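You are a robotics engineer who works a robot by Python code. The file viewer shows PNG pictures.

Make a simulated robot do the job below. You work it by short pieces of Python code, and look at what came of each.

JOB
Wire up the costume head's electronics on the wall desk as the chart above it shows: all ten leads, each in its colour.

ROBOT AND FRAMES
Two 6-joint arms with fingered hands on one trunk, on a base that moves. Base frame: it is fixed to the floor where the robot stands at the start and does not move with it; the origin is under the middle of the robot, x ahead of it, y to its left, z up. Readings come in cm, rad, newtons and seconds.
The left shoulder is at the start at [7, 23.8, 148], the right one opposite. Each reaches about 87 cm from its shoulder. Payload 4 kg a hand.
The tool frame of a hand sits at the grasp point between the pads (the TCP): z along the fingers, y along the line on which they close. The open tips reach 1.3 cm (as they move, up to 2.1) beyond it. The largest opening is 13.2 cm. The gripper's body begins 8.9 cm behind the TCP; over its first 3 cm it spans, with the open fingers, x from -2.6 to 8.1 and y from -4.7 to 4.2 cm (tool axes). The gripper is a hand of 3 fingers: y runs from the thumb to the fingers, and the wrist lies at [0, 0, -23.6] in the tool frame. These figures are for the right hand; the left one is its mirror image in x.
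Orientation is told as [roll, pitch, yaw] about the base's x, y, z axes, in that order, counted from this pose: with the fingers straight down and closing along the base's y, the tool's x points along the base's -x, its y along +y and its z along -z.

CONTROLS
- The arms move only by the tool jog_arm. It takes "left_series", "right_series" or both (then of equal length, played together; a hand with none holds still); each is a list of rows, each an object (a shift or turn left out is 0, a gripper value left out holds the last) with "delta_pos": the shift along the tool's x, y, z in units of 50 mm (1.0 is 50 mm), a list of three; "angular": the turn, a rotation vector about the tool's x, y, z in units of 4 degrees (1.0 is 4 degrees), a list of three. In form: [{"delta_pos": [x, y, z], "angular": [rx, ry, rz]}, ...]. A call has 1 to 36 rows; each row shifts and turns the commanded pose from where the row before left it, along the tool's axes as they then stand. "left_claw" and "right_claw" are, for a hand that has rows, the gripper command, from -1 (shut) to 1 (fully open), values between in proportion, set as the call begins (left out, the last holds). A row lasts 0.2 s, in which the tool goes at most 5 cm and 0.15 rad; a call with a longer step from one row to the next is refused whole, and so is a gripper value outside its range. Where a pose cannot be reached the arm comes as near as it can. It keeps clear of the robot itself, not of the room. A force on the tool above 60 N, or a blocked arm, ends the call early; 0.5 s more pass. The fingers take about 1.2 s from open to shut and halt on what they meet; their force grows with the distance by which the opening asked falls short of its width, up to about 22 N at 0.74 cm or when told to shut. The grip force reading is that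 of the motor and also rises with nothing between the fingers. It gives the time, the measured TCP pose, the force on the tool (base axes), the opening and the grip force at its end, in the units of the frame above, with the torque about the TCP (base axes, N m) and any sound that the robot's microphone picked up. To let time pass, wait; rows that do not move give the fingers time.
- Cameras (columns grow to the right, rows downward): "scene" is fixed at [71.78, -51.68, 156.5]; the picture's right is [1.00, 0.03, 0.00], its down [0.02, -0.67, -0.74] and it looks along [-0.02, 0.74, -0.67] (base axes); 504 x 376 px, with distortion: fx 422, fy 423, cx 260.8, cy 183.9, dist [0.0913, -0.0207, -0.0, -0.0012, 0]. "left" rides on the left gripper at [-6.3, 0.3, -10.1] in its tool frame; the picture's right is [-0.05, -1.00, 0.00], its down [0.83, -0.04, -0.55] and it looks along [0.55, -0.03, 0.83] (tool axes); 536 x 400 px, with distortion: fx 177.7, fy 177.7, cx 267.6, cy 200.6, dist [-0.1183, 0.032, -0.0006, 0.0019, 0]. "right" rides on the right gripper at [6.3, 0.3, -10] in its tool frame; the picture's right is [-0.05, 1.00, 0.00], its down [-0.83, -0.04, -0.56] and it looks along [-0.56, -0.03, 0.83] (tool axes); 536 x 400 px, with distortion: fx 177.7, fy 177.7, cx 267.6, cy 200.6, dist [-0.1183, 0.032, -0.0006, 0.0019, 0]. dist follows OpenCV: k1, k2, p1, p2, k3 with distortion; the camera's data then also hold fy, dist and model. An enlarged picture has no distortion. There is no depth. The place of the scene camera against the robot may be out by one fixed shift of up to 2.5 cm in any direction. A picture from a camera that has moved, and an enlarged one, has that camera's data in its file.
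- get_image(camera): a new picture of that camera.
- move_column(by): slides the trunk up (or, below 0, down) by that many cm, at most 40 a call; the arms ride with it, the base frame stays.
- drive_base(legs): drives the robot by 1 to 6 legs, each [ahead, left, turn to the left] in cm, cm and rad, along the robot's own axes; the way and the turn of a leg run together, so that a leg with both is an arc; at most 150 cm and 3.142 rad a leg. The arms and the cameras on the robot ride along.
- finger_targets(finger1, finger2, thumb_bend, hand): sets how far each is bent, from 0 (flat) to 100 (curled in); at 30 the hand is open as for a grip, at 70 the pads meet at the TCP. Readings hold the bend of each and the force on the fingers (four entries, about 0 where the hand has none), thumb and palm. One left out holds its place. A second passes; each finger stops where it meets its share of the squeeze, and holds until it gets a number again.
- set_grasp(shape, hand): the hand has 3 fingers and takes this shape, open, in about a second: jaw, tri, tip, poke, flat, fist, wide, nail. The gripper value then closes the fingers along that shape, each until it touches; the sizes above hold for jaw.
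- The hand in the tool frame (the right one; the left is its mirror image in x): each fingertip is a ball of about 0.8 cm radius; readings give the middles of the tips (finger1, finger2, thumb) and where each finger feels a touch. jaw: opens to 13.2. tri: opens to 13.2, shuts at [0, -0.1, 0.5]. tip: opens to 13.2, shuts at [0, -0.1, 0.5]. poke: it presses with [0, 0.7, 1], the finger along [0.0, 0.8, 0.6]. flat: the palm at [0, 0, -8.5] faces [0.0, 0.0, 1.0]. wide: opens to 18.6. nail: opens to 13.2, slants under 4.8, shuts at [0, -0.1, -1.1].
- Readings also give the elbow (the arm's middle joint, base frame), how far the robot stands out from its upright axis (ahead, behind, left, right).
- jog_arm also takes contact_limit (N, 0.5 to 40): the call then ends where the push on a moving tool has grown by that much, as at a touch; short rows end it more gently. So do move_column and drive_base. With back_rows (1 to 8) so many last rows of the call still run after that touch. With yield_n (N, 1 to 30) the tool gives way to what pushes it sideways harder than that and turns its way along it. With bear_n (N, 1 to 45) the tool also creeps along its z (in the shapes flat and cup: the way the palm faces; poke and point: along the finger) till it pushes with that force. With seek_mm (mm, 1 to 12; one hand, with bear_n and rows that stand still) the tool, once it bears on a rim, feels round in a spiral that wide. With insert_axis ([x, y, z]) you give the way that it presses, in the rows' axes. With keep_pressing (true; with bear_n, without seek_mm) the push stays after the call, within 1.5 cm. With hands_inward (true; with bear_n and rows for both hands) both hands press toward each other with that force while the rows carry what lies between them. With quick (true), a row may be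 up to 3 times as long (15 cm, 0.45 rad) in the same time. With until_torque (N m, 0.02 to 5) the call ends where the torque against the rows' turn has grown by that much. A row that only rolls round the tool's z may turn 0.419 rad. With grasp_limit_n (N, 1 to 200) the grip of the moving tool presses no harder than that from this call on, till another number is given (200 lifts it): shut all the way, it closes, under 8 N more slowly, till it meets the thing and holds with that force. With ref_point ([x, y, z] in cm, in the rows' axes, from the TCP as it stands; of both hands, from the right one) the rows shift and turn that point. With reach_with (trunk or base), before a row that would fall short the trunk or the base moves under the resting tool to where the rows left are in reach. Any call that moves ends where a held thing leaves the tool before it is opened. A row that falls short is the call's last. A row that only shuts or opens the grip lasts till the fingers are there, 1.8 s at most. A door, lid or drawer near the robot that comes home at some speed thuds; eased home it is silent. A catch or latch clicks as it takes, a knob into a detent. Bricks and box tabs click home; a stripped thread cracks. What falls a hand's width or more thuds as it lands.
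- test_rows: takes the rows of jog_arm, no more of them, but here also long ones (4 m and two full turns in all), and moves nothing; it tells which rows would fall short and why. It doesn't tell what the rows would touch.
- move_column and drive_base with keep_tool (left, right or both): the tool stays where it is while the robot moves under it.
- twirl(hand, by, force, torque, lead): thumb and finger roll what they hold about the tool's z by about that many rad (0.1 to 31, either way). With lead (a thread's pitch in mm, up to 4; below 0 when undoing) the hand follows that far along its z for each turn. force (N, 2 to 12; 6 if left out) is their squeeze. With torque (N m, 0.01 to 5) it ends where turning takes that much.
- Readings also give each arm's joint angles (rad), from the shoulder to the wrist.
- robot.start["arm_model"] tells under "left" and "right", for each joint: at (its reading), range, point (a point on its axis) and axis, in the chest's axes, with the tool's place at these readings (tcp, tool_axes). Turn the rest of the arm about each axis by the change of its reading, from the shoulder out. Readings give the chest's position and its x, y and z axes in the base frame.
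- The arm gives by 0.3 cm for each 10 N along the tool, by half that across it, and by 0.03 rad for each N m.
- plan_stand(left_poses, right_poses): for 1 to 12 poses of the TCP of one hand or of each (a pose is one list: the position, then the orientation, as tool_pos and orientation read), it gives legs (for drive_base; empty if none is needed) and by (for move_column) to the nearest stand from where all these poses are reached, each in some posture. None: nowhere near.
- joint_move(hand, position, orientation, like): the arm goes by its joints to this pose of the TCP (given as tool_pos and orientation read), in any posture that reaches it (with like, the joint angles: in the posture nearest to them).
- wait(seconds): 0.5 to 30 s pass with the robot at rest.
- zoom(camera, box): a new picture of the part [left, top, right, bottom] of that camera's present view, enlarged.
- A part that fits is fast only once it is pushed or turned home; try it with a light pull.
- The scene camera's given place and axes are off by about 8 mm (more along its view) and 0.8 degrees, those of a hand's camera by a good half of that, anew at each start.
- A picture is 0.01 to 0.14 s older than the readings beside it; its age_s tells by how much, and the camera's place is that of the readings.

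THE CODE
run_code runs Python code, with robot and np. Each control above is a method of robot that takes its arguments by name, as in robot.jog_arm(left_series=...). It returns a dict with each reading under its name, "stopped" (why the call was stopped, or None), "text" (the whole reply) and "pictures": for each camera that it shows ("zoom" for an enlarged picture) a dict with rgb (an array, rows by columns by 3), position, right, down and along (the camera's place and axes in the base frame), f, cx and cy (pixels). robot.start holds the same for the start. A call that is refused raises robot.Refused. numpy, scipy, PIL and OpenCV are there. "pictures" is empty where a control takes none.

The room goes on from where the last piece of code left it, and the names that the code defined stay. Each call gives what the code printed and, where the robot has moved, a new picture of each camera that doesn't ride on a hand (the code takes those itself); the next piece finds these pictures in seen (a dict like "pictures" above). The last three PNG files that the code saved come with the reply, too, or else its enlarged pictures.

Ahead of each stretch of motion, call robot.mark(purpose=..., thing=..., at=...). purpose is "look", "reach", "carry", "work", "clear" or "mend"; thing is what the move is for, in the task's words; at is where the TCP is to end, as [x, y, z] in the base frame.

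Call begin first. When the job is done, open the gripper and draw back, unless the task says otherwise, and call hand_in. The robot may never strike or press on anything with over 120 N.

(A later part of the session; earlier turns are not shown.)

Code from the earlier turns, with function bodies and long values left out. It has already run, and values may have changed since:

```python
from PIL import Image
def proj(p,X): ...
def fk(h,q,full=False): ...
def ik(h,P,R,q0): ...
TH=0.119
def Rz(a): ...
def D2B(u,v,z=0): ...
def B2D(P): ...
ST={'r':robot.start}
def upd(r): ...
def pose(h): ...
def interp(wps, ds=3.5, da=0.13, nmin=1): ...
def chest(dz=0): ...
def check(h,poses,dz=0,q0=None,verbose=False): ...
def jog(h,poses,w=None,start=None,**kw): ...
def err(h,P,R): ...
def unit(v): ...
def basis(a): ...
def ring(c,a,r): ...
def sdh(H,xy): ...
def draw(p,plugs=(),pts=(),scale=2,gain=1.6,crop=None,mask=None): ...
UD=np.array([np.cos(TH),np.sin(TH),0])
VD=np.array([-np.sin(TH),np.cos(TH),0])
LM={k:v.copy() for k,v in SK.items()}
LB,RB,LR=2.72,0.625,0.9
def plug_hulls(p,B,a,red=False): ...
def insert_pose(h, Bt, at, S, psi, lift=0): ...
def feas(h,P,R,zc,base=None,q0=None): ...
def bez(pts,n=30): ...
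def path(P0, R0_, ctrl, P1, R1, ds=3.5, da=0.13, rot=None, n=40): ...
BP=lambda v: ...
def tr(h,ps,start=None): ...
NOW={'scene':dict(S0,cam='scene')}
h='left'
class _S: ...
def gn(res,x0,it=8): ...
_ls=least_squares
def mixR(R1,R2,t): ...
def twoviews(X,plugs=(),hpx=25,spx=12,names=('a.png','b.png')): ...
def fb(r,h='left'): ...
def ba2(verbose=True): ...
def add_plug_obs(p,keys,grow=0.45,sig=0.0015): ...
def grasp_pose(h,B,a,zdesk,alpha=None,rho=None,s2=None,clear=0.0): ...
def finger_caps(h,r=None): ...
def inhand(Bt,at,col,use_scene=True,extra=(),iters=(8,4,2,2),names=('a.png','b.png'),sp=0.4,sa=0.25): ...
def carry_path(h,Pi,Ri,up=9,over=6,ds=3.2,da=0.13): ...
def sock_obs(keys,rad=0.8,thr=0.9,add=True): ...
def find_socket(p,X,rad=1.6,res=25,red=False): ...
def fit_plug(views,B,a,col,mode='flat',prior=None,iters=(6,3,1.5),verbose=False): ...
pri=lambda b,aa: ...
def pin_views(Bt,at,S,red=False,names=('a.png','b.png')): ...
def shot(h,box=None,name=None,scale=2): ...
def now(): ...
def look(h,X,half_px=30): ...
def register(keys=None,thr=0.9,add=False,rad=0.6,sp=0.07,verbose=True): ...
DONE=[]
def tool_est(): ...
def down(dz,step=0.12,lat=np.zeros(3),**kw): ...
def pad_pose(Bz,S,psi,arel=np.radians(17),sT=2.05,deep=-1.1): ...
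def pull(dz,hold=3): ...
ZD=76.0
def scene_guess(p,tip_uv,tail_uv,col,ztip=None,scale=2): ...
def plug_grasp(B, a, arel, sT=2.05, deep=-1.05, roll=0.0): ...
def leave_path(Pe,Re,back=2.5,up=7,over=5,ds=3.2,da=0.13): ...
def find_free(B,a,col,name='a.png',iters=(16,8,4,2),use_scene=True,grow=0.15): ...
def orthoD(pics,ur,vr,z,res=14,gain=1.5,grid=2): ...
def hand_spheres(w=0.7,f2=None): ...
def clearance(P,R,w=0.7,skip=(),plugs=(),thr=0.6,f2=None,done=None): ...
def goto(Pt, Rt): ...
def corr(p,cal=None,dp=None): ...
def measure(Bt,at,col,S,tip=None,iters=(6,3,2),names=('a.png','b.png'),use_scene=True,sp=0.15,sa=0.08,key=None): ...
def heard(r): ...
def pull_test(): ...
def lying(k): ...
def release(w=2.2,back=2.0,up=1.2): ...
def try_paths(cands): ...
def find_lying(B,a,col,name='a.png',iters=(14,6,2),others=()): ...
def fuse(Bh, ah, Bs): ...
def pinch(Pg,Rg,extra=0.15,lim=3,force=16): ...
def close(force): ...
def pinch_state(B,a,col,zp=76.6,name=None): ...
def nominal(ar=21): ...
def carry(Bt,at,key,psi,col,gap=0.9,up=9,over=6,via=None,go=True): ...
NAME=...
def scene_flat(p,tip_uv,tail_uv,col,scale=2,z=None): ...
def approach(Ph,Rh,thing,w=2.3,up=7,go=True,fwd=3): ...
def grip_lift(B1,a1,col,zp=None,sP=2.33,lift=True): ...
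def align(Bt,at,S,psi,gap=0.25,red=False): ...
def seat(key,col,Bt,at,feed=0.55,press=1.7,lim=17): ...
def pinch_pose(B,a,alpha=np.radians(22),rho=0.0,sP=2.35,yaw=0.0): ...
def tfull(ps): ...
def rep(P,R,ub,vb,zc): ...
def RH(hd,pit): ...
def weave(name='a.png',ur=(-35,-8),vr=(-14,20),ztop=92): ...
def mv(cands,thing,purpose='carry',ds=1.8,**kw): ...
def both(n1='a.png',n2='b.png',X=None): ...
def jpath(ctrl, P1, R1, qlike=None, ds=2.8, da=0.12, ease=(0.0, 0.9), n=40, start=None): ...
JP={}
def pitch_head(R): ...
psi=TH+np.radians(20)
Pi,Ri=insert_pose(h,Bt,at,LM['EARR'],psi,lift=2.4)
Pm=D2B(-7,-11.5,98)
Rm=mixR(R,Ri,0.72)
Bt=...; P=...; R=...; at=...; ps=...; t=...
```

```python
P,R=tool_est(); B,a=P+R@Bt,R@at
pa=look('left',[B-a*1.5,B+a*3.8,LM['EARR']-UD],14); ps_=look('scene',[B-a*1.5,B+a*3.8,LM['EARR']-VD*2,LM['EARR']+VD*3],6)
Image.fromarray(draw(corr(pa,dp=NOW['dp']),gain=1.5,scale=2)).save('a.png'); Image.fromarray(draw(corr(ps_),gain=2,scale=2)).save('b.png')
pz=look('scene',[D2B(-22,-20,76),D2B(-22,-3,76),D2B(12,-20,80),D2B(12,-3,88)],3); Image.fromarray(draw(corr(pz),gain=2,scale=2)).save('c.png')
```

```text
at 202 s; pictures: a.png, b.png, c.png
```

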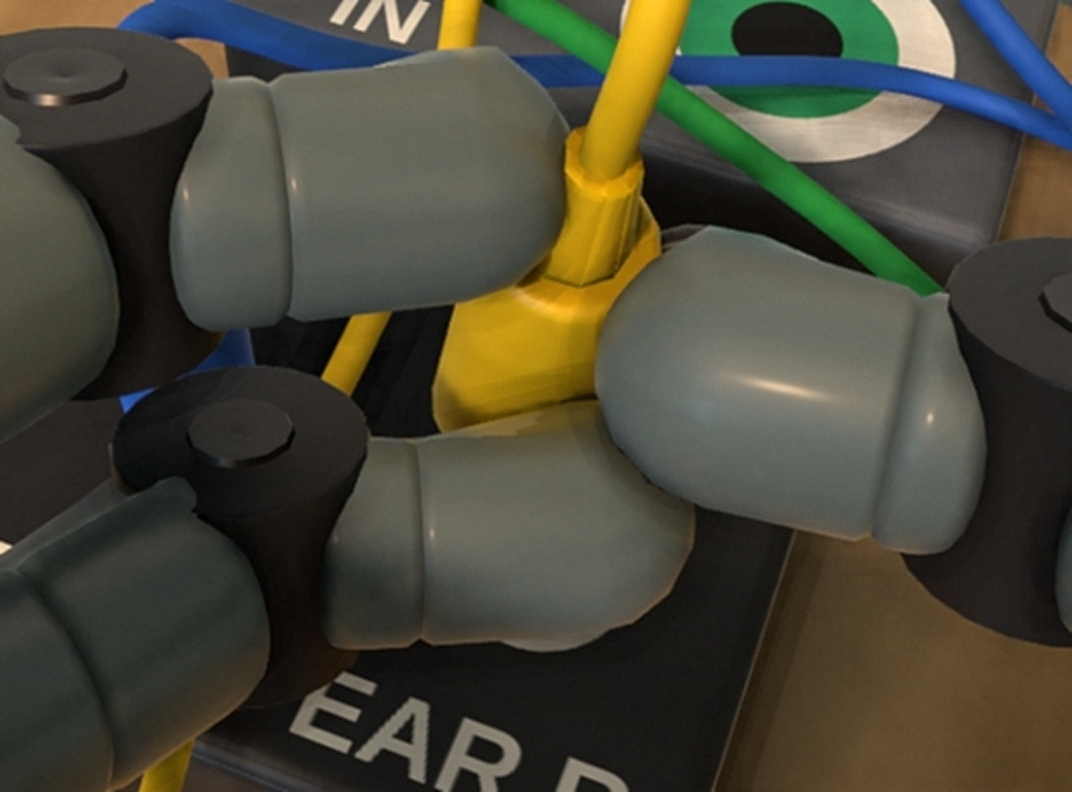

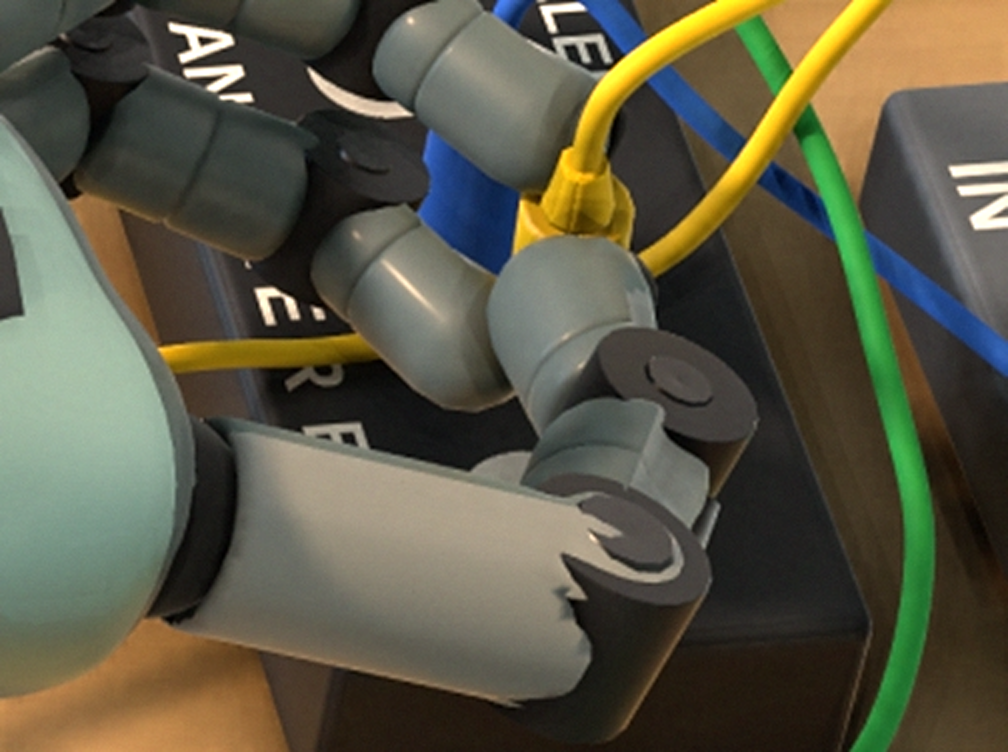

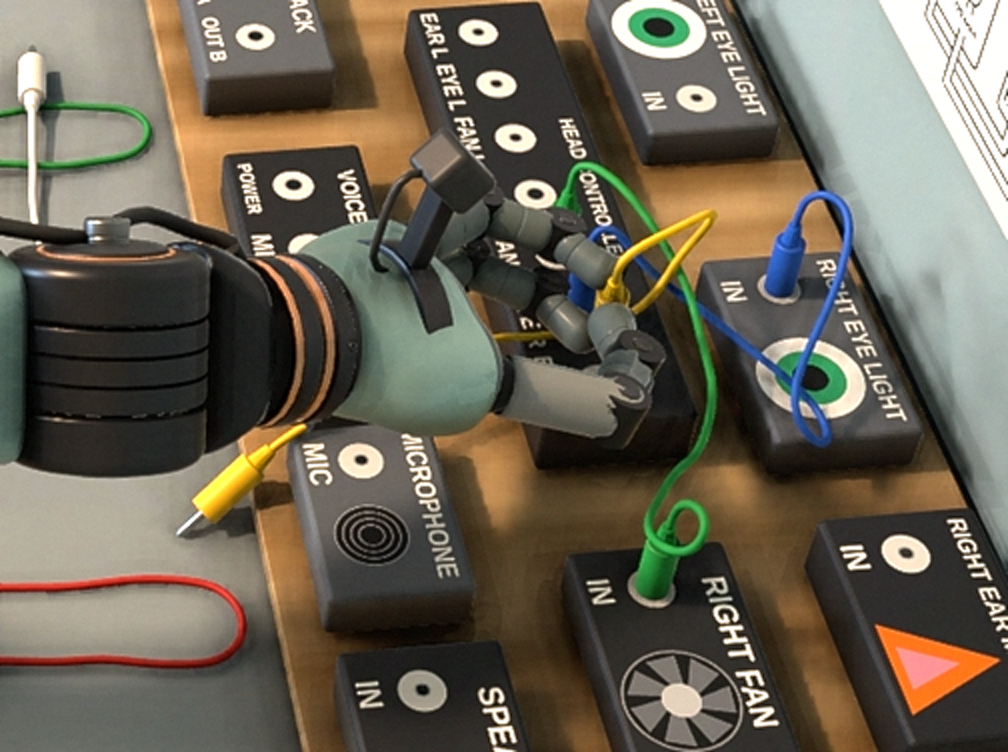

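```python
for ps_ in (12,16,20):
    Pi,Ri=insert_pose(h,Bt,at,LM['EARR'],TH+np.radians(ps_)); caps=[(Pi+Ri@x,Pi+Ri@y,r_) for x,y,r_ in finger_caps('left')]
    print(ps_,pitch_head(Ri),clearance(Pi,Ri,0.7),clearance(Pi,Ri,2.3),[ (B2D(y).round(1).tolist(),r_) for x,y,r_ in caps][:9])
```

```text
12 (27, 16) {'ctl': 0.08, 'pEYER': 0.2} {'ctl': -0.0, 'pEYER': 0.16} [([-1.3, -7.5, 83.0], 0.85), ([-1.3, -7.5, 83.0], 1.2), ([-4.5, -7.1, 84.4], 1.0), ([-4.5, -7.1, 84.4], 1.45), ([-7.7, -9.3, 86.5], 1.2), ([-2.4, -9.1, 81.2], 0.85), ([-2.4, -9.1, 81.2], 1.2), ([-5.2, -8.6, 82.4], 1.0), ([-5.2, -8.6, 82.4], 1.45)]
16 (27, 20) {'ctl': 0.09, 'pEYER': 0.42} {'ctl': 0.07, 'pEYER': 0.36} [([-1.5, -7.6, 83.0], 0.85), ([-1.5, -7.6, 83.0], 1.2), ([-4.7, -7.4, 84.4], 1.0), ([-4.7, -7.4, 84.4], 1.45), ([-7.7, -9.8, 86.5], 1.2), ([-2.5, -9.3, 81.2], 0.85), ([-2.5, -9.3, 81.2], 1.2), ([-5.3, -9.0, 82.4], 1.0), ([-5.3, -9.0, 82.4], 1.45)]
20 (27, 24) {'ctl': 0.13} {'ctl': 0.17, 'pEYER': 0.56} [([-1.7, -7.7, 83.0], 0.85), ([-1.7, -7.7, 83.0], 1.2), ([-4.9, -7.8, 84.4], 1.0), ([-4.9, -7.8, 84.4], 1.45), ([-7.7, -10.4, 86.5], 1.2), ([-2.6, -9.5, 81.2], 0.85), ([-2.6, -9.5, 81.2], 1.2), ([-5.4, -9.4, 82.4], 1.0), ([-5.4, -9.4, 82.4], 1.45)]
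at 202 s; pictures: none, as the robot has not moved
```

```python
psi=TH+np.radians(18)
Pi,Ri=insert_pose(h,Bt,at,LM['EARR'],psi,lift=1.7); print(feas(h,Pi,Ri,chest()[0][2],q0=ST['r']['left_joint angles']))
r=align(Bt,at,LM['EARR'],psi,gap=0.35); fb(r)
register(add=True); Bt,at=measure(Bt,at,'yellow',LM['EARR'],iters=(8,4,3,2),sp=0.2,sa=0.1)
P,R=tool_est(); B,a=P+R@Bt,R@at
ps_=look('scene',[B-a*1.5,B+a*3.8,LM['EARR']-VD*2,LM['EARR']+VD*2],4); Image.fromarray(draw(corr(ps_),gain=2,scale=2)).save('b.png')
```

```text
(array([ 0.01,  0.23,  0.  ,  1.5 , -0.34, -0.51,  2.38]), np.float64(3.830936259419926e-12), np.float64(0.6186724876813394))
t 207.2 stop None P [92.29, 15.48, 83.31] F [-0.7, -0.1, -0.6] w 0.0 gf 10.1 bend [73.0, 78.0, 87.0] ff [10.2, 0.0, 0.0, 0.0, 9.9, 0.0] tips [[-1.3, 1.03, -0.82], [1.11, 0.05, -1.29], [-0.09, -0.96, -1.11]] touch [[-0.79, 0.58, -0.5], None, [-0.2, -0.32, -0.58]]
reg {'AMPM': [0.1, 0.08], 'LEYE': [0.16, 0.21], 'EARL': [0.11, 0.2], 'EYEL': [0.1, 0.17], 'FANL': [0.11, 0.15], 'POW': [0.1, 0.13], 'REAR': [0.16, 0.06]} dp [-0.1  -0.08 -0.05]
pin tip - socket (u,v,z) [-0.29 -0.12  0.35] axis [0.06 0.02 1.  ] e 0.28 tool [1.66 0.49 0.44] [-0.91 -0.14 -0.4 ]
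at 217 s; pictures: scene, a.png, b.png
```

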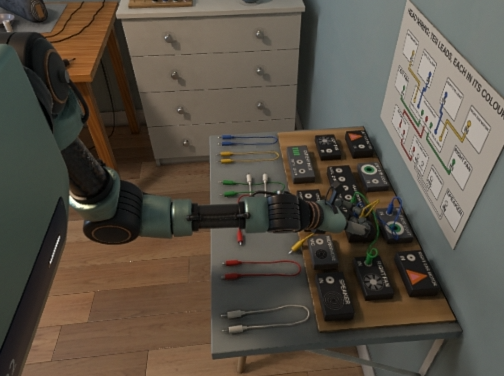

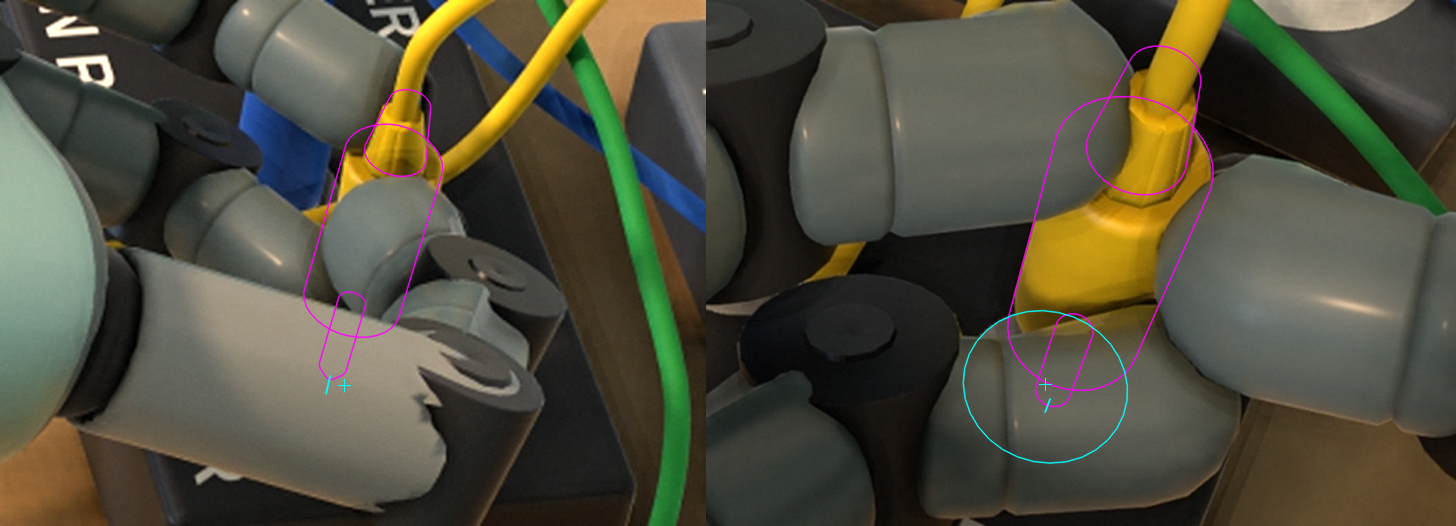

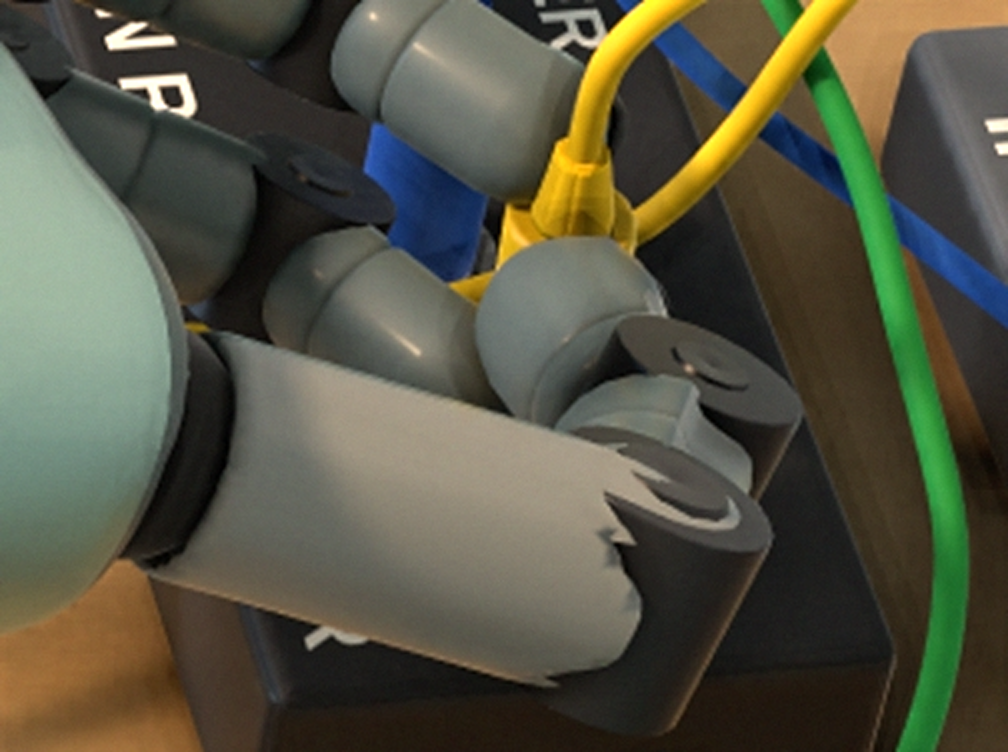

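```python
pa=look('left',[B-a*0.3,B+a*3.8],12); qa=corr(pa,dp=NOW['dp']); qs=corr(ps_)
Image.fromarray(draw(qa,gain=1.7,scale=2)).save('a.png')
```

```text
at 221 s; pictures: a.png
```

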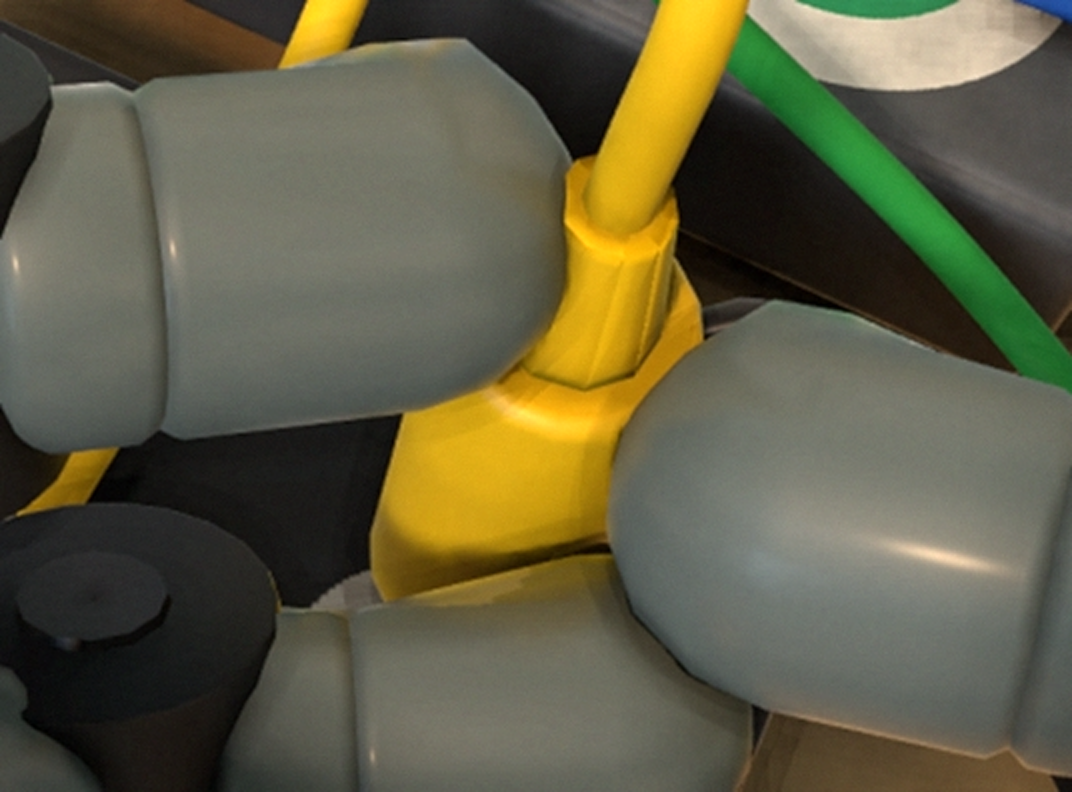

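```python
def dcirc(q,c,a_,r_,xy):
    e,f=basis(a_); t=np.linspace(0,2*np.pi,181); uv=proj(q,c+r_*(np.cos(t)[:,None]*e+np.sin(t)[:,None]*f)); 
    A=uv[:-1]; D=uv[1:]-A; o=[]
    for x in xy:
        s=np.clip(((x-A)*D).sum(1)/(D*D).sum(1),0,1); d=np.linalg.norm(A+s[:,None]*D-x,axis=1); i=d.argmin(); o.append(d[i]*np.sign((x-A[i])@(A[i]-uv.mean(0))))
    return np.array(o)
def featfit(B,a,feats,scale=2,red=False):
    e,f=basis(a); C=B+a*2.5
    def un(x): aa=unit(a+e*x[3]+f*x[4]); return C+x[:3]-aa*2.5,aa
    def res(x):
        b,aa=un(x); o=[]
        for q,F in feats:
            px=q['f']/((C-q['position'])@q['along']); sg=max(0.02*px,q['f']*0.0003); body,rel,pin=plug_hulls(q,b,aa,red)
            for k,v in F.items():
                xy=(np.array(v,float)+0.5)/scale-0.5
                if k=='body': o.append(sdh(body,xy)/sg)
                elif k=='pin': o.append(sdh(pin,xy)/sg)
                elif k=='top': o.append(dcirc(q,b+aa*(LB+LR),aa,0.26,xy)/sg)
                elif k=='base': o.append(dcirc(q,b+aa*LB,aa,0.385,xy)/sg)
        return np.concatenate(o+[x/[.6,.6,.6,.3,.3]])
    s=_ls(res,np.zeros(5),diff_step=None,jac=lambda x:np.stack([(res(x+np.eye(5)[i]*1e-3)-res(x-np.eye(5)[i]*1e-3))/2e-3 for i in range(5)],1),loss='soft_l1'); print('res',s.fun.round(1)); return un(s.x)
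Fh={'top':[(566,205),(678,212),(622,252),(580,237),(662,240),(580,163)],'base':[(525,368),(585,388),(635,373)],'body':[(403,413),(385,480),(372,535),(372,570),(385,600),(678,262),(697,295),(703,335)]}
Fs={'top':[(553,155),(612,160),(582,174)],'base':[(533,213),(573,237),(552,234)],'body':[(506,207),(501,235),(497,268),(635,215),(637,248),(620,190)]}
B2,a2=featfit(B,a,[(qa,Fh),(qs,Fs)]); P,R=tool_est()
print('tip-socket',Rz(-TH)@(B2-a2*1.4-LM['EARR']),'axis',Rz(-TH)@a2,'tool',R.T@(B2-P),R.T@a2)
Image.fromarray(draw(qa,[(B2,a2,False)],pts=[LM['EARR'],ring(LM['EARR'],[0,0,1],0.86)],gain=1.7,scale=2)).save('a.png'); Image.fromarray(draw(qs,[(B2,a2,False)],pts=[LM['EARR']],gain=1.7,scale=2)).save('b.png')
```

```text
res [-1.4 -0.8 -0.4  0.1 -0.7 -1.6  0.8  0.8  0.7  0.2  0.  -0.4 -0.  -0.1 -0.1 -0.1 -0.4  0.6  0.8  0.6 -0.7 -2.9 -1.8  0.2  0.3  0.1 -0.1  0.5  0.9  0.1 -0.
 -0.2  0.4  0.2]
tip-socket [0.21 0.   0.24] axis [-0.06 -0.02  1.  ] tool [1.62 0.45 0.79] [-0.85 -0.13 -0.51]
at 221 s; pictures: a.png, b.png
```

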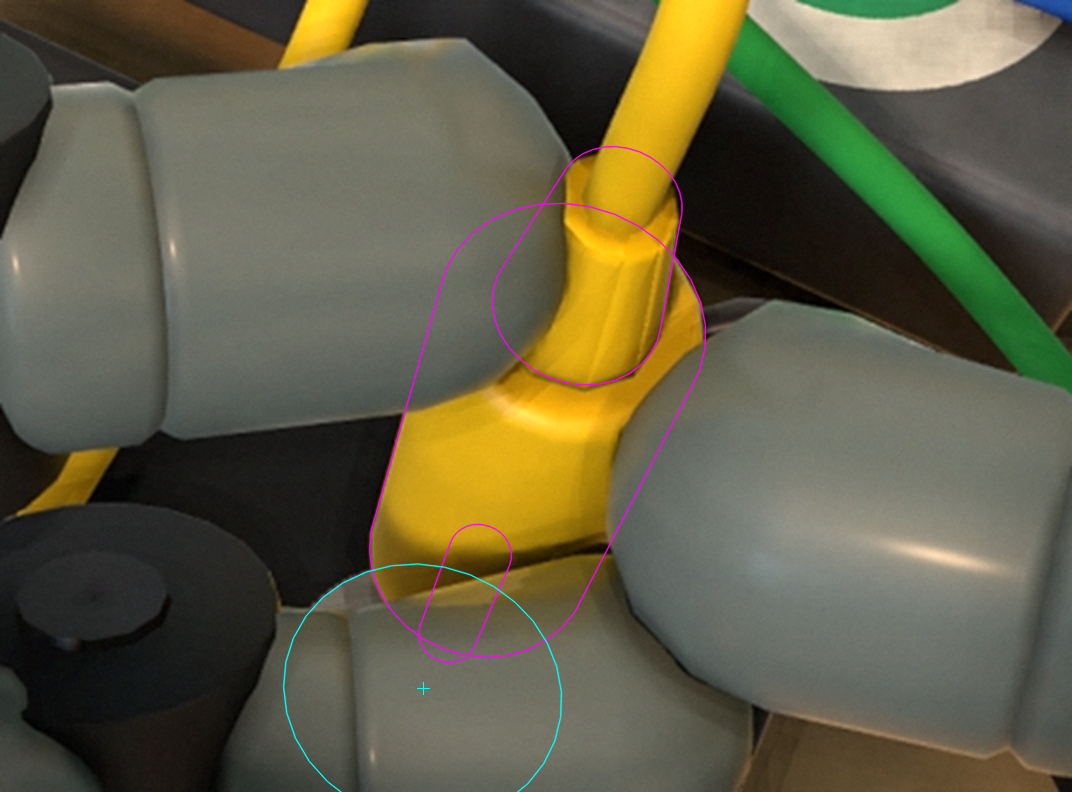

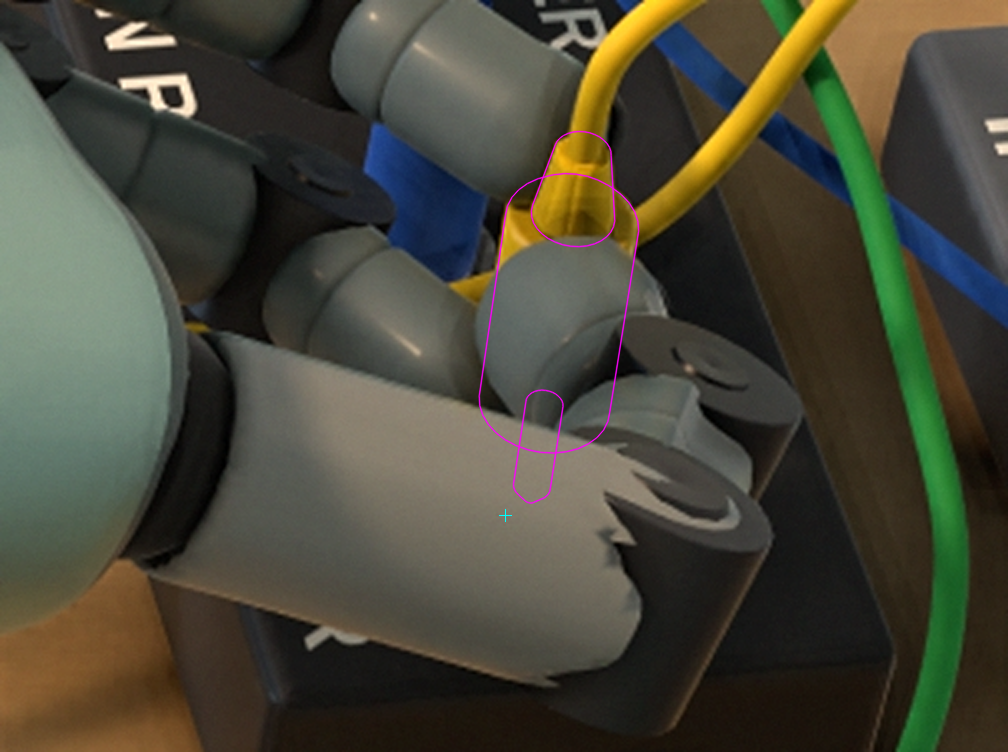

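```python
Bt,at=R.T@(B2-P),R.T@a2; NOW['d']=Rz(-TH)@(B2-a2*1.4-LM['EARR']); NOW['S']=LM['EARR']
ok=seat('EARR','yellow',Bt,at)
print(ok)
if ok: pull_test(); DONE.append('EARR')
P,R=tool_est(); B=LM['EARR']; a=np.array([0,0,1.])
def seatview(key,red=False):
    register(verbose=False); B=LM[key]; a=np.array([0,0,1.])
    pa=look('left',[B-a*1.5,B+a*3.8,B-UD],10); ps_=look('scene',[B-a*1.5,B+a*3.8,B-VD,B+VD*0.5],5)
    ims=[draw(corr(ps_),[(B,a,red)],gain=2.0,scale=1.4),draw(corr(pa,dp=NOW['dp']),[(B,a,red)],gain=1.5,scale=1.4)]
    Image.fromarray(np.hstack([ims[0],ims[1][:ims[0].shape[0]]])).save('a.png')
seatview('EARR')
```

```text
feed: depth 0.39 [0.2, 0.2, 2.7] False []
t 226.4 stop None P [92.28, 15.43, 81.57] F [1.4, 2.1, 12.9] w 0.0 gf 22.1 bend [73.0, 79.0, 88.0] ff [23.7, 0.0, 0.1, 0.0, 22.9, 0.0] tips [[-1.3, 1.03, -0.82], [1.15, -0.14, -1.24], [0.03, -0.71, -1.16]] touch [[-0.78, 0.69, -0.51], None, [-0.09, -0.39, -0.49]]
  >> ['heard: snap']
depth 1.50
True
pull F -3.2 moved 0.05 []
at 236 s; pictures: scene, a.png
```

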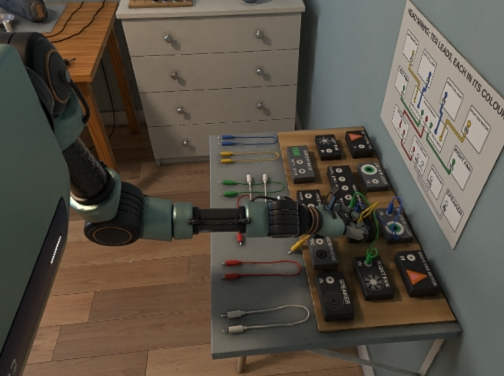

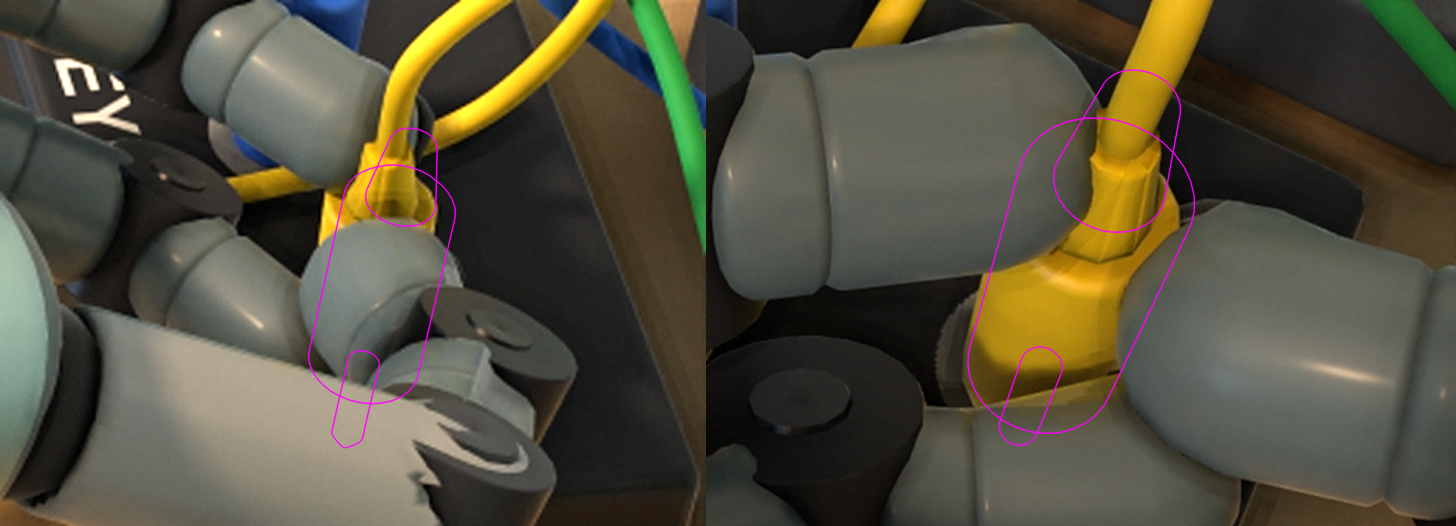

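```python
pz=shot('scene',[275,220,325,265]); Image.fromarray(draw(corr(pz),gain=2,scale=2)).save('a.png')
```

```text
at 240 s; pictures: a.png
```

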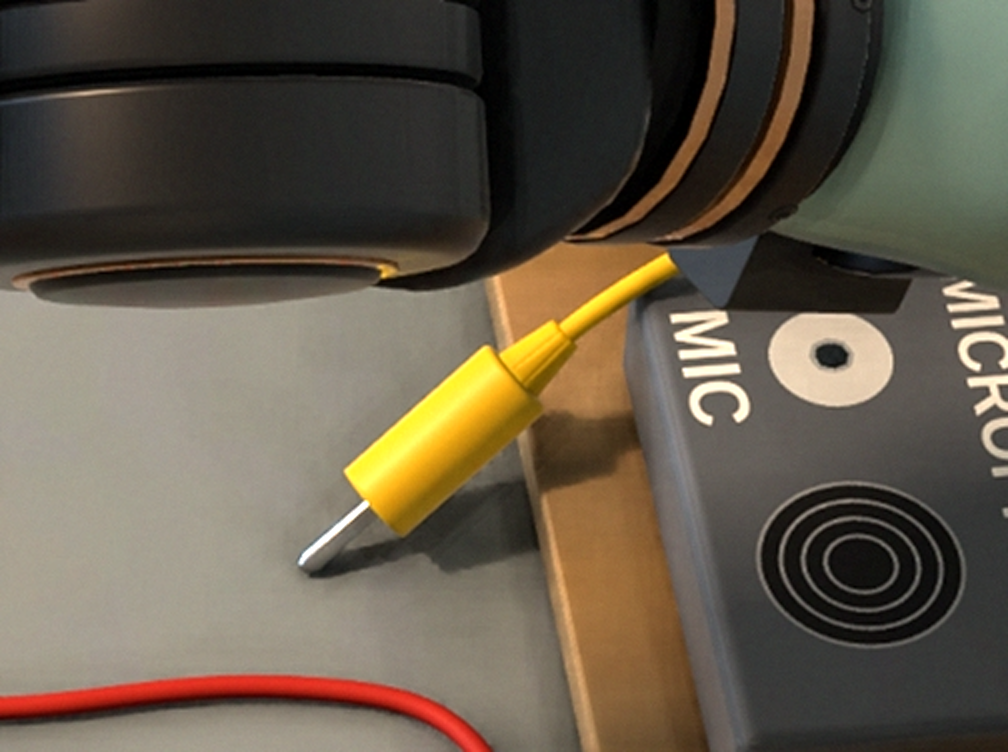

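```python
release(w=2.3)
pz=shot('scene',[275,220,325,265]); Image.fromarray(draw(corr(pz),gain=2,scale=2)).save('a.png')
for B,a in scene_guess(pz,(300,572),(566,330),'yellow',ztip=ZD+0.1):
    d=Rz(-TH)@a; print(B2D(B),np.degrees(np.arctan2(d[1],d[0])),np.degrees(np.arcsin(d[2])))
```

```text
release None [-0.1, -1.3, -0.2] [0.0, 0.1, 0.0, 0.0, 0.1, 0.0] []
[-16.28 -13.    76.77] 26.553718765278575 28.56913654616196
[-16.28 -13.    76.77] 26.553718765278575 28.56913654616196
at 244 s; pictures: scene, a.png
```

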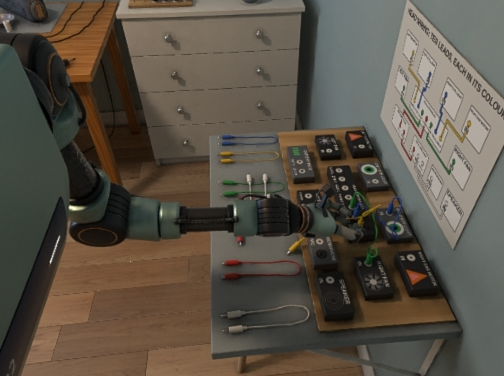

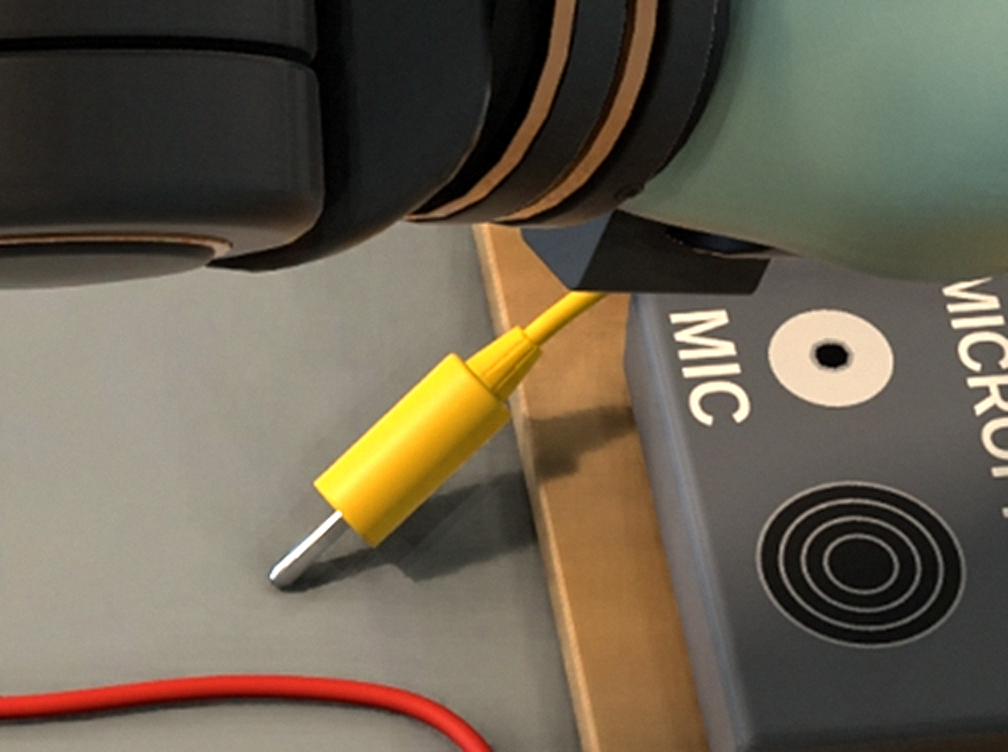

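```python
B,a=scene_guess(pz,(271,584),(532,337),'yellow',ztip=ZD+0.1)[0]; d=Rz(-TH)@a; print(B2D(B),np.degrees(np.arctan2(d[1],d[0])),np.degrees(np.arcsin(d[2])))
zc=chest()[0][2]; print(zc)
def pgrasp(B,a,arel=22,sT=2.0,yaw=0,roll=0,deep=-1.05):
    C=B+a*sT; a2=Rz(np.radians(yaw))@a; P,R,_,_=plug_grasp(C-a2*sT,a2,np.radians(arel),sT=sT,roll=np.radians(roll),deep=deep); return P,R
for yaw in (0,-8,-16):
    for roll in (0,-8):
        Pg,Rg=pgrasp(B,a,yaw=yaw,roll=roll); print(yaw,roll,pitch_head(Rg),clearance(Pg,Rg,2.3,thr=1),feas(h,Pg,Rg,zc,q0=[0,0,0,1.5,0,-1.5,1.8]),feas(h,Pg+[0,0,5],Rg,zc,q0=[0,0,0,1.5,0,-1.5,1.8])[1:])
```

```text
[-16.73 -13.14  76.78] 27.795990543337062 28.901485043077123
130.12
0 0 (83, 28) {'MIC': 0.05, 'board': 0.45, 'desk': 0.82} (array([ 0.06,  0.37,  0.  ,  1.58,  0.31, -1.54,  2.06]), np.float64(2.9021005801109536e-11), np.float64(0.4655094313633612)) (np.float64(2.3763332975445282e-14), np.float64(0.3292737809034696))
0 -8 (80, 24) {'MIC': 0.34, 'board': 0.47, 'desk': 0.64} (array([ 0.02,  0.45,  0.  ,  1.59,  0.51, -1.45,  2.01]), np.float64(3.3781273186880786e-09), np.float64(0.5608057855987589)) (np.float64(2.2980857432667362e-14), np.float64(0.44379082352077637))
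-8 0 (83, 20) {'MIC': 0.58, 'board': 0.49, 'desk': 0.82} (array([ 0.06,  0.38,  0.  ,  1.58,  0.34, -1.53,  1.93]), np.float64(1.2628343871586719e-10), np.float64(0.47613727256480587)) (np.float64(1.0703249051006312e-14), np.float64(0.34199664066767177))
-8 -8 (80, 16) {'MIC': 0.87, 'board': 0.41, 'desk': 0.64} (array([ 0.03,  0.46,  0.  ,  1.57,  0.54, -1.45,  1.86]), np.float64(9.777981953061058e-09), np.float64(0.5559582185798828)) (np.float64(1.2623027132407009e-14), np.float64(0.4416607529332939))
-16 0 (83, 12) {'board': 0.58, 'desk': 0.82} (array([ 0.06,  0.39,  0.  ,  1.58,  0.36, -1.52,  1.79]), np.float64(3.1754466645178006e-10), np.float64(0.4849404388784666)) (np.float64(2.029881896745007e-14), np.float64(0.35301096806210697))
-16 -8 (80, 8) {'board': 0.36, 'desk': 0.64} (array([ 0.04,  0.47,  0.  ,  1.55,  0.57, -1.46,  1.71]), np.float64(1.365774108723484e-08), np.float64(0.5470072314652468)) (np.float64(1.0234308637880111e-14), np.float64(0.4348584130733153))
at 244 s; pictures: none, as the robot has not moved
```

```python
Pg,Rg=pgrasp(B,a,yaw=-9)
r=approach(Pg+[0,0,3.0],Rg,'yellow lead, other plug',up=6,fwd=3)
if r is not None: B,a=find_free(B,a,'yellow',iters=(12,6,3,2))
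```

```text
rows 8 maxstep 0.21 clear []
t 250.4 stop None P [77.14, 11.93, 79.5] F [-0.2, 0.0, 0.2] w 2.29 gf 0.0 bend [68.0, 69.0, 52.0] ff [0.1, 0.0, 0.0, 0.1, 0.1, 0.1] tips [[-1.24, 2.09, -1.09], [1.19, 1.91, -1.14], [-0.05, -2.14, -1.2]] touch None
plug [-16.72 -13.16  76.8 ] heading 26.9 tilt 30.5 tip z 76.09 e 0.13
at 254 s; pictures: scene, a.png
```

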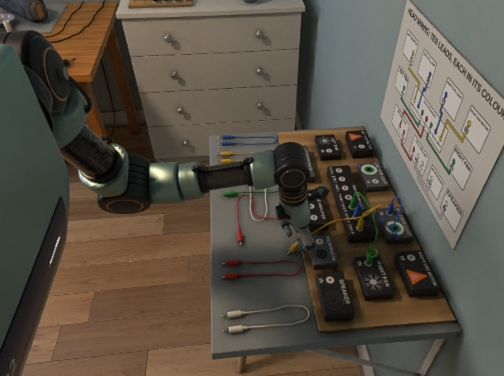

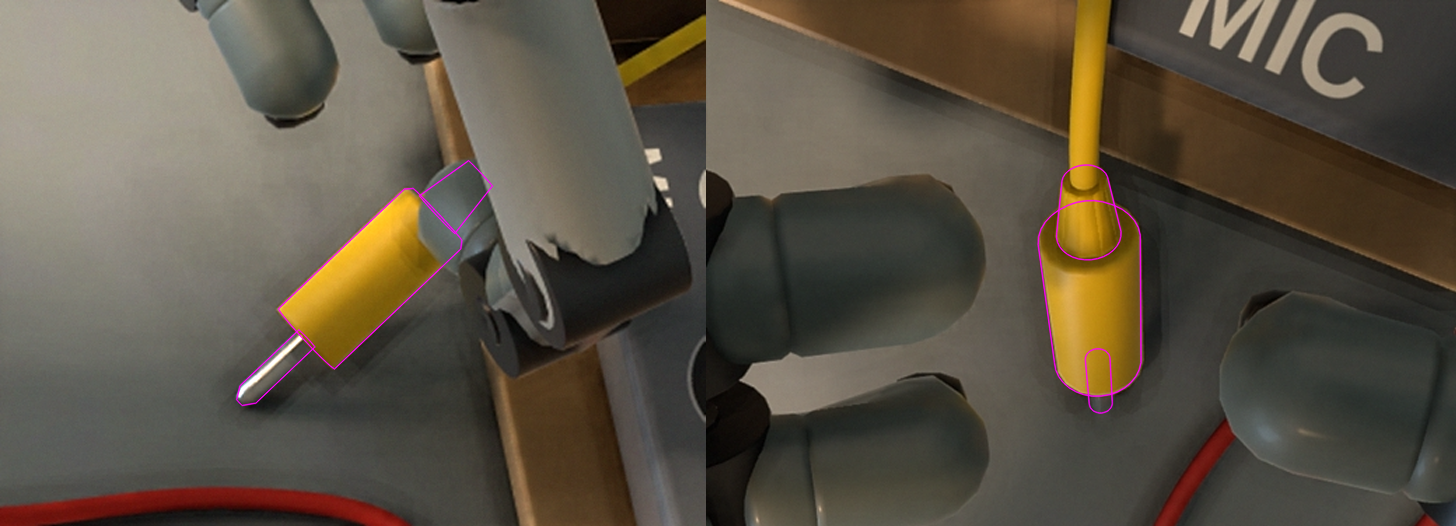

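```python
def padpick(B,a,**kw):
    Pg,Rg=pgrasp(B,a,**kw); print(clearance(Pg,Rg,2.3)); Pc,Rc=goto(Pg,Rg); P,R=pose(h)
    ps=interp([(P,R),(Pc+[0,0,1.5],Rc),(Pc,Rc)],ds=0.5,da=0.06); r=jog(h,ps,contact_limit=3); fb(r); print('pose err',err(h,Pc,Rc)[0])
    if r['stopped']: return None
    close(12); return close(200)
r=padpick(B,a,yaw=-7)
P,R=tool_est(); Bf,af=find_free(B,a,'yellow',iters=(8,4,3,2)); P,R=tool_est(); print(R.T@(Bf-P),R.T@af)
```

```text
{'MIC': 0.59, 'board': 0.57}
t 260.1 stop None P [77.22, 11.86, 76.83] F [0.4, -0.5, -0.5] w 2.29 gf 0.1 bend [68.0, 69.0, 52.0] ff [0.0, 0.0, 0.0, 0.0, 0.0, 0.0] tips [[-1.24, 2.09, -1.09], [1.19, 1.91, -1.14], [-0.05, -2.14, -1.2]] touch None
pose err [ 0.04 -0.04  0.07]
t 261.9 stop None P [77.28, 11.79, 76.69] F [0.19, 0.04, 0.03] w 0.69 gf 9.0 bend [74.0, 74.0, 89.0] ff [2.8, 3.2, 0.1, 0.0, 6.3, 0.1] tips [[-1.23, 1.06, -1.12], [1.21, 1.03, -1.13], [0.02, -1.24, -1.3]] touch [[-1.0, 0.38, -1.31], [1.03, 0.47, -0.92], [0.1, -0.61, -1.27]]
t 262.9 stop None P [77.27, 11.78, 76.71] F [0.15, -0.01, 0.4] w 0.55 gf 21.4 bend [74.0, 74.0, 90.0] ff [7.5, 9.1, 0.0, 0.0, 16.8, 0.0] tips [[-1.1, 0.96, -1.06], [1.21, 1.03, -1.13], [0.01, -1.17, -1.24]] touch [[-0.99, 0.36, -1.35], [1.07, 0.31, -0.66], [0.13, -0.6, -1.1]]
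plug [-16.64 -13.31  76.83] heading 26.9 tilt 33.7 tip z 76.06 e 0.21
[ 1.78 -0.29 -0.36] [-0.9   0.11 -0.43]
at 265 s; pictures: scene, a.png
```

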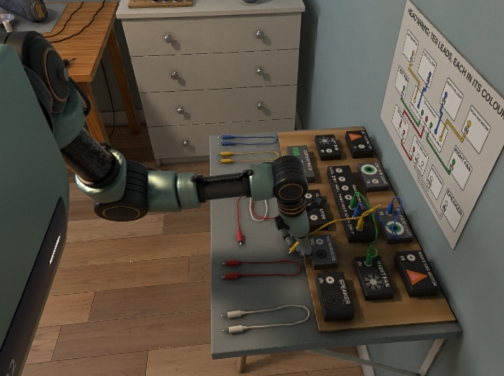

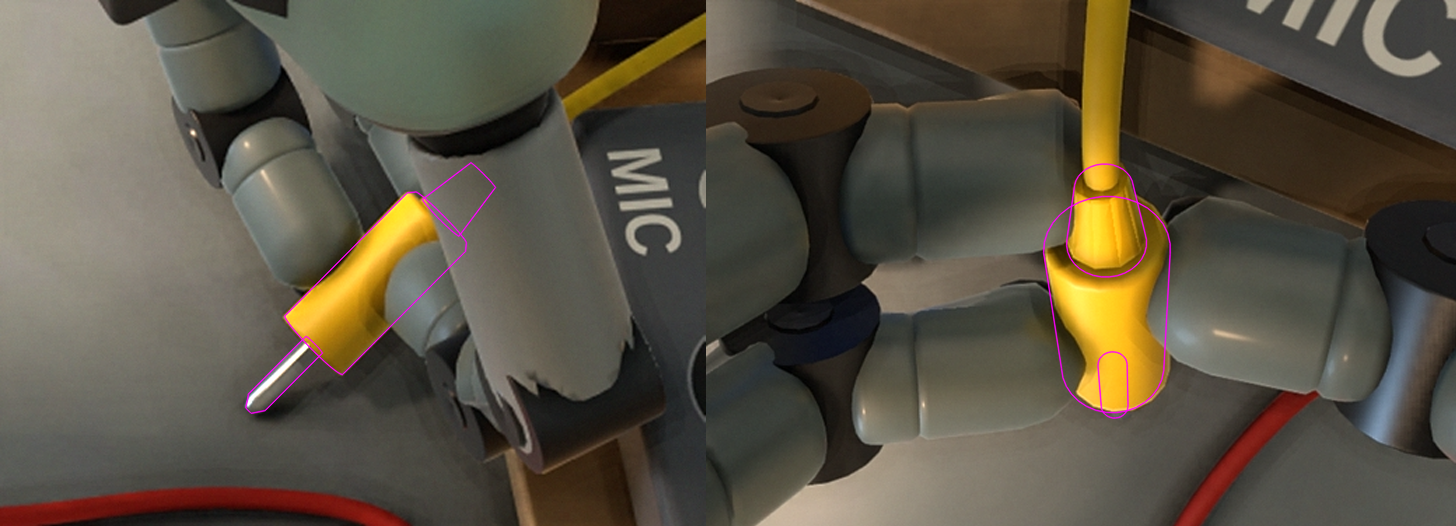

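```python
Bt,at=R.T@(Bf-P),R.T@af
for ps_ in (-22,-27,-32,-38):
    Pi,Ri=insert_pose(h,Bt,at,LM['REAR'],TH+np.radians(ps_)); print(ps_,pitch_head(Ri),clearance(Pi,Ri,0.7,thr=1),clearance(Pi,Ri,2.3,thr=1),feas(h,Pi,Ri,zc))
ps=carry(Bt,at,'REAR',TH+np.radians(-27),'yellow',up=17,over=13,go=False)
if ps: print([(B2D(p_).round(0).tolist(),pitch_head(r_)) for p_,r_ in ps])
```

```text
-22 (25, -25) {'REAR': 0.1, 'pRFAN': 0.57} {'REAR': 0.18, 'pRFAN': 0.57} (array([ 0.41,  0.25,  0.  ,  0.86,  1.41, -0.54,  0.09]), np.float64(1.519111716192673e-11), np.float64(0.6530854606650888))
-27 (25, -30) {'REAR': 0.1, 'pRFAN': 0.95} {'REAR': 0.18, 'pRFAN': 0.95} (array([ 0.47,  0.27,  0.  ,  0.77,  1.5 , -0.64, -0.05]), np.float64(3.5046414033173584e-14), np.float64(0.6735321642108736))
-32 (25, -35) {'REAR': 0.1} {'REAR': 0.18} (array([ 0.54,  0.29,  0.  ,  0.64,  1.57, -0.74, -0.18]), np.float64(2.076081235142438e-09), np.float64(0.6060323927560278))
-38 (25, -41) {'REAR': 0.1, 'pEARR': 0.54} {'REAR': 0.18, 'pEARR': 0.54} (array([ 0.69,  0.3 ,  0.  ,  0.36,  1.64, -0.87, -0.39]), np.float64(3.12258781216506e-10), np.float64(0.32874500099221526))
rows 13 maxstep 0.32 q [ 0.42  0.29  0.    0.91  1.39 -0.65  0.12] clear [] pin zmin over board 78.8
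[([-15.0, -13.0, 80.0], (78, 17)), ([-14.0, -13.0, 83.0], (74, 13)), ([-12.0, -13.0, 85.0], (70, 9)), ([-10.0, -14.0, 87.0], (65, 5)), ([-8.0, -15.0, 89.0], (60, 0)), ([-6.0, -16.0, 91.0], (55, -4)), ([-3.0, -16.0, 92.0], (50, -9)), ([0.0, -17.0, 92.0], (44, -14)), ([3.0, -18.0, 92.0], (39, -18)), ([5.0, -19.0, 91.0], (34, -23)), ([7.0, -20.0, 89.0], (29, -27)), ([9.0, -20.0, 87.0], (27, -29)), ([10.0, -20.0, 84.0], (25, -30))]
at 270 s; pictures: scene
```

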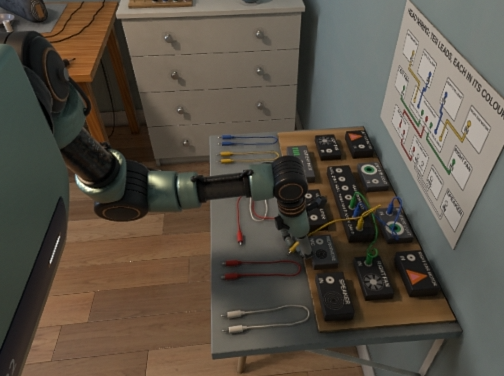

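```python
psi=TH+np.radians(-25)
r=carry(Bt,at,'REAR',psi,'yellow',up=17,over=13)
register(add=True); Bt,at=measure(Bt,at,'yellow',LM['REAR'],iters=(10,5,3,2),sp=0.25,sa=0.12)
def over(name='b.png',ur=(-22,13),vr=(-30,5)):
    pz=look('scene',[D2B(ur[0],vr[0],76),D2B(ur[0],vr[1],76),D2B(ur[1],vr[0],80),D2B(ur[1],vr[1],88)],3); Image.fromarray(draw(corr(pz),gain=2,scale=2)).save(name); return pz
pz=over()
```

```text
rows 13 maxstep 0.31 q [ 0.4   0.28  0.    0.94  1.35 -0.61  0.17] clear [] pin zmin over board 78.8
t 278.5 stop None P [102.9, 7.26, 84.23] F [0.1, 0.6, 0.1] w 0.43 gf 21.8 bend [74.0, 74.0, 90.0] ff [8.5, 10.9, 0.0, 0.1, 20.0, 0.0] tips [[-1.1, 0.96, -1.06], [1.21, 1.03, -1.13], [0.01, -1.17, -1.24]] touch [[-1.05, 0.48, -1.37], [0.92, 0.52, -0.81], [0.04, -0.62, -0.99]]
reg {} dp [0. 0. 0.]
socket seen, off [-0.    0.07] 0.89
pin tip - socket (u,v,z) [0.19 0.11 1.27] axis [-0.01  0.04  1.  ] e 0.14 tool [ 1.79 -0.35 -0.19] [-0.88  0.13 -0.45]
at 284 s; pictures: scene, a.png, b.png
```

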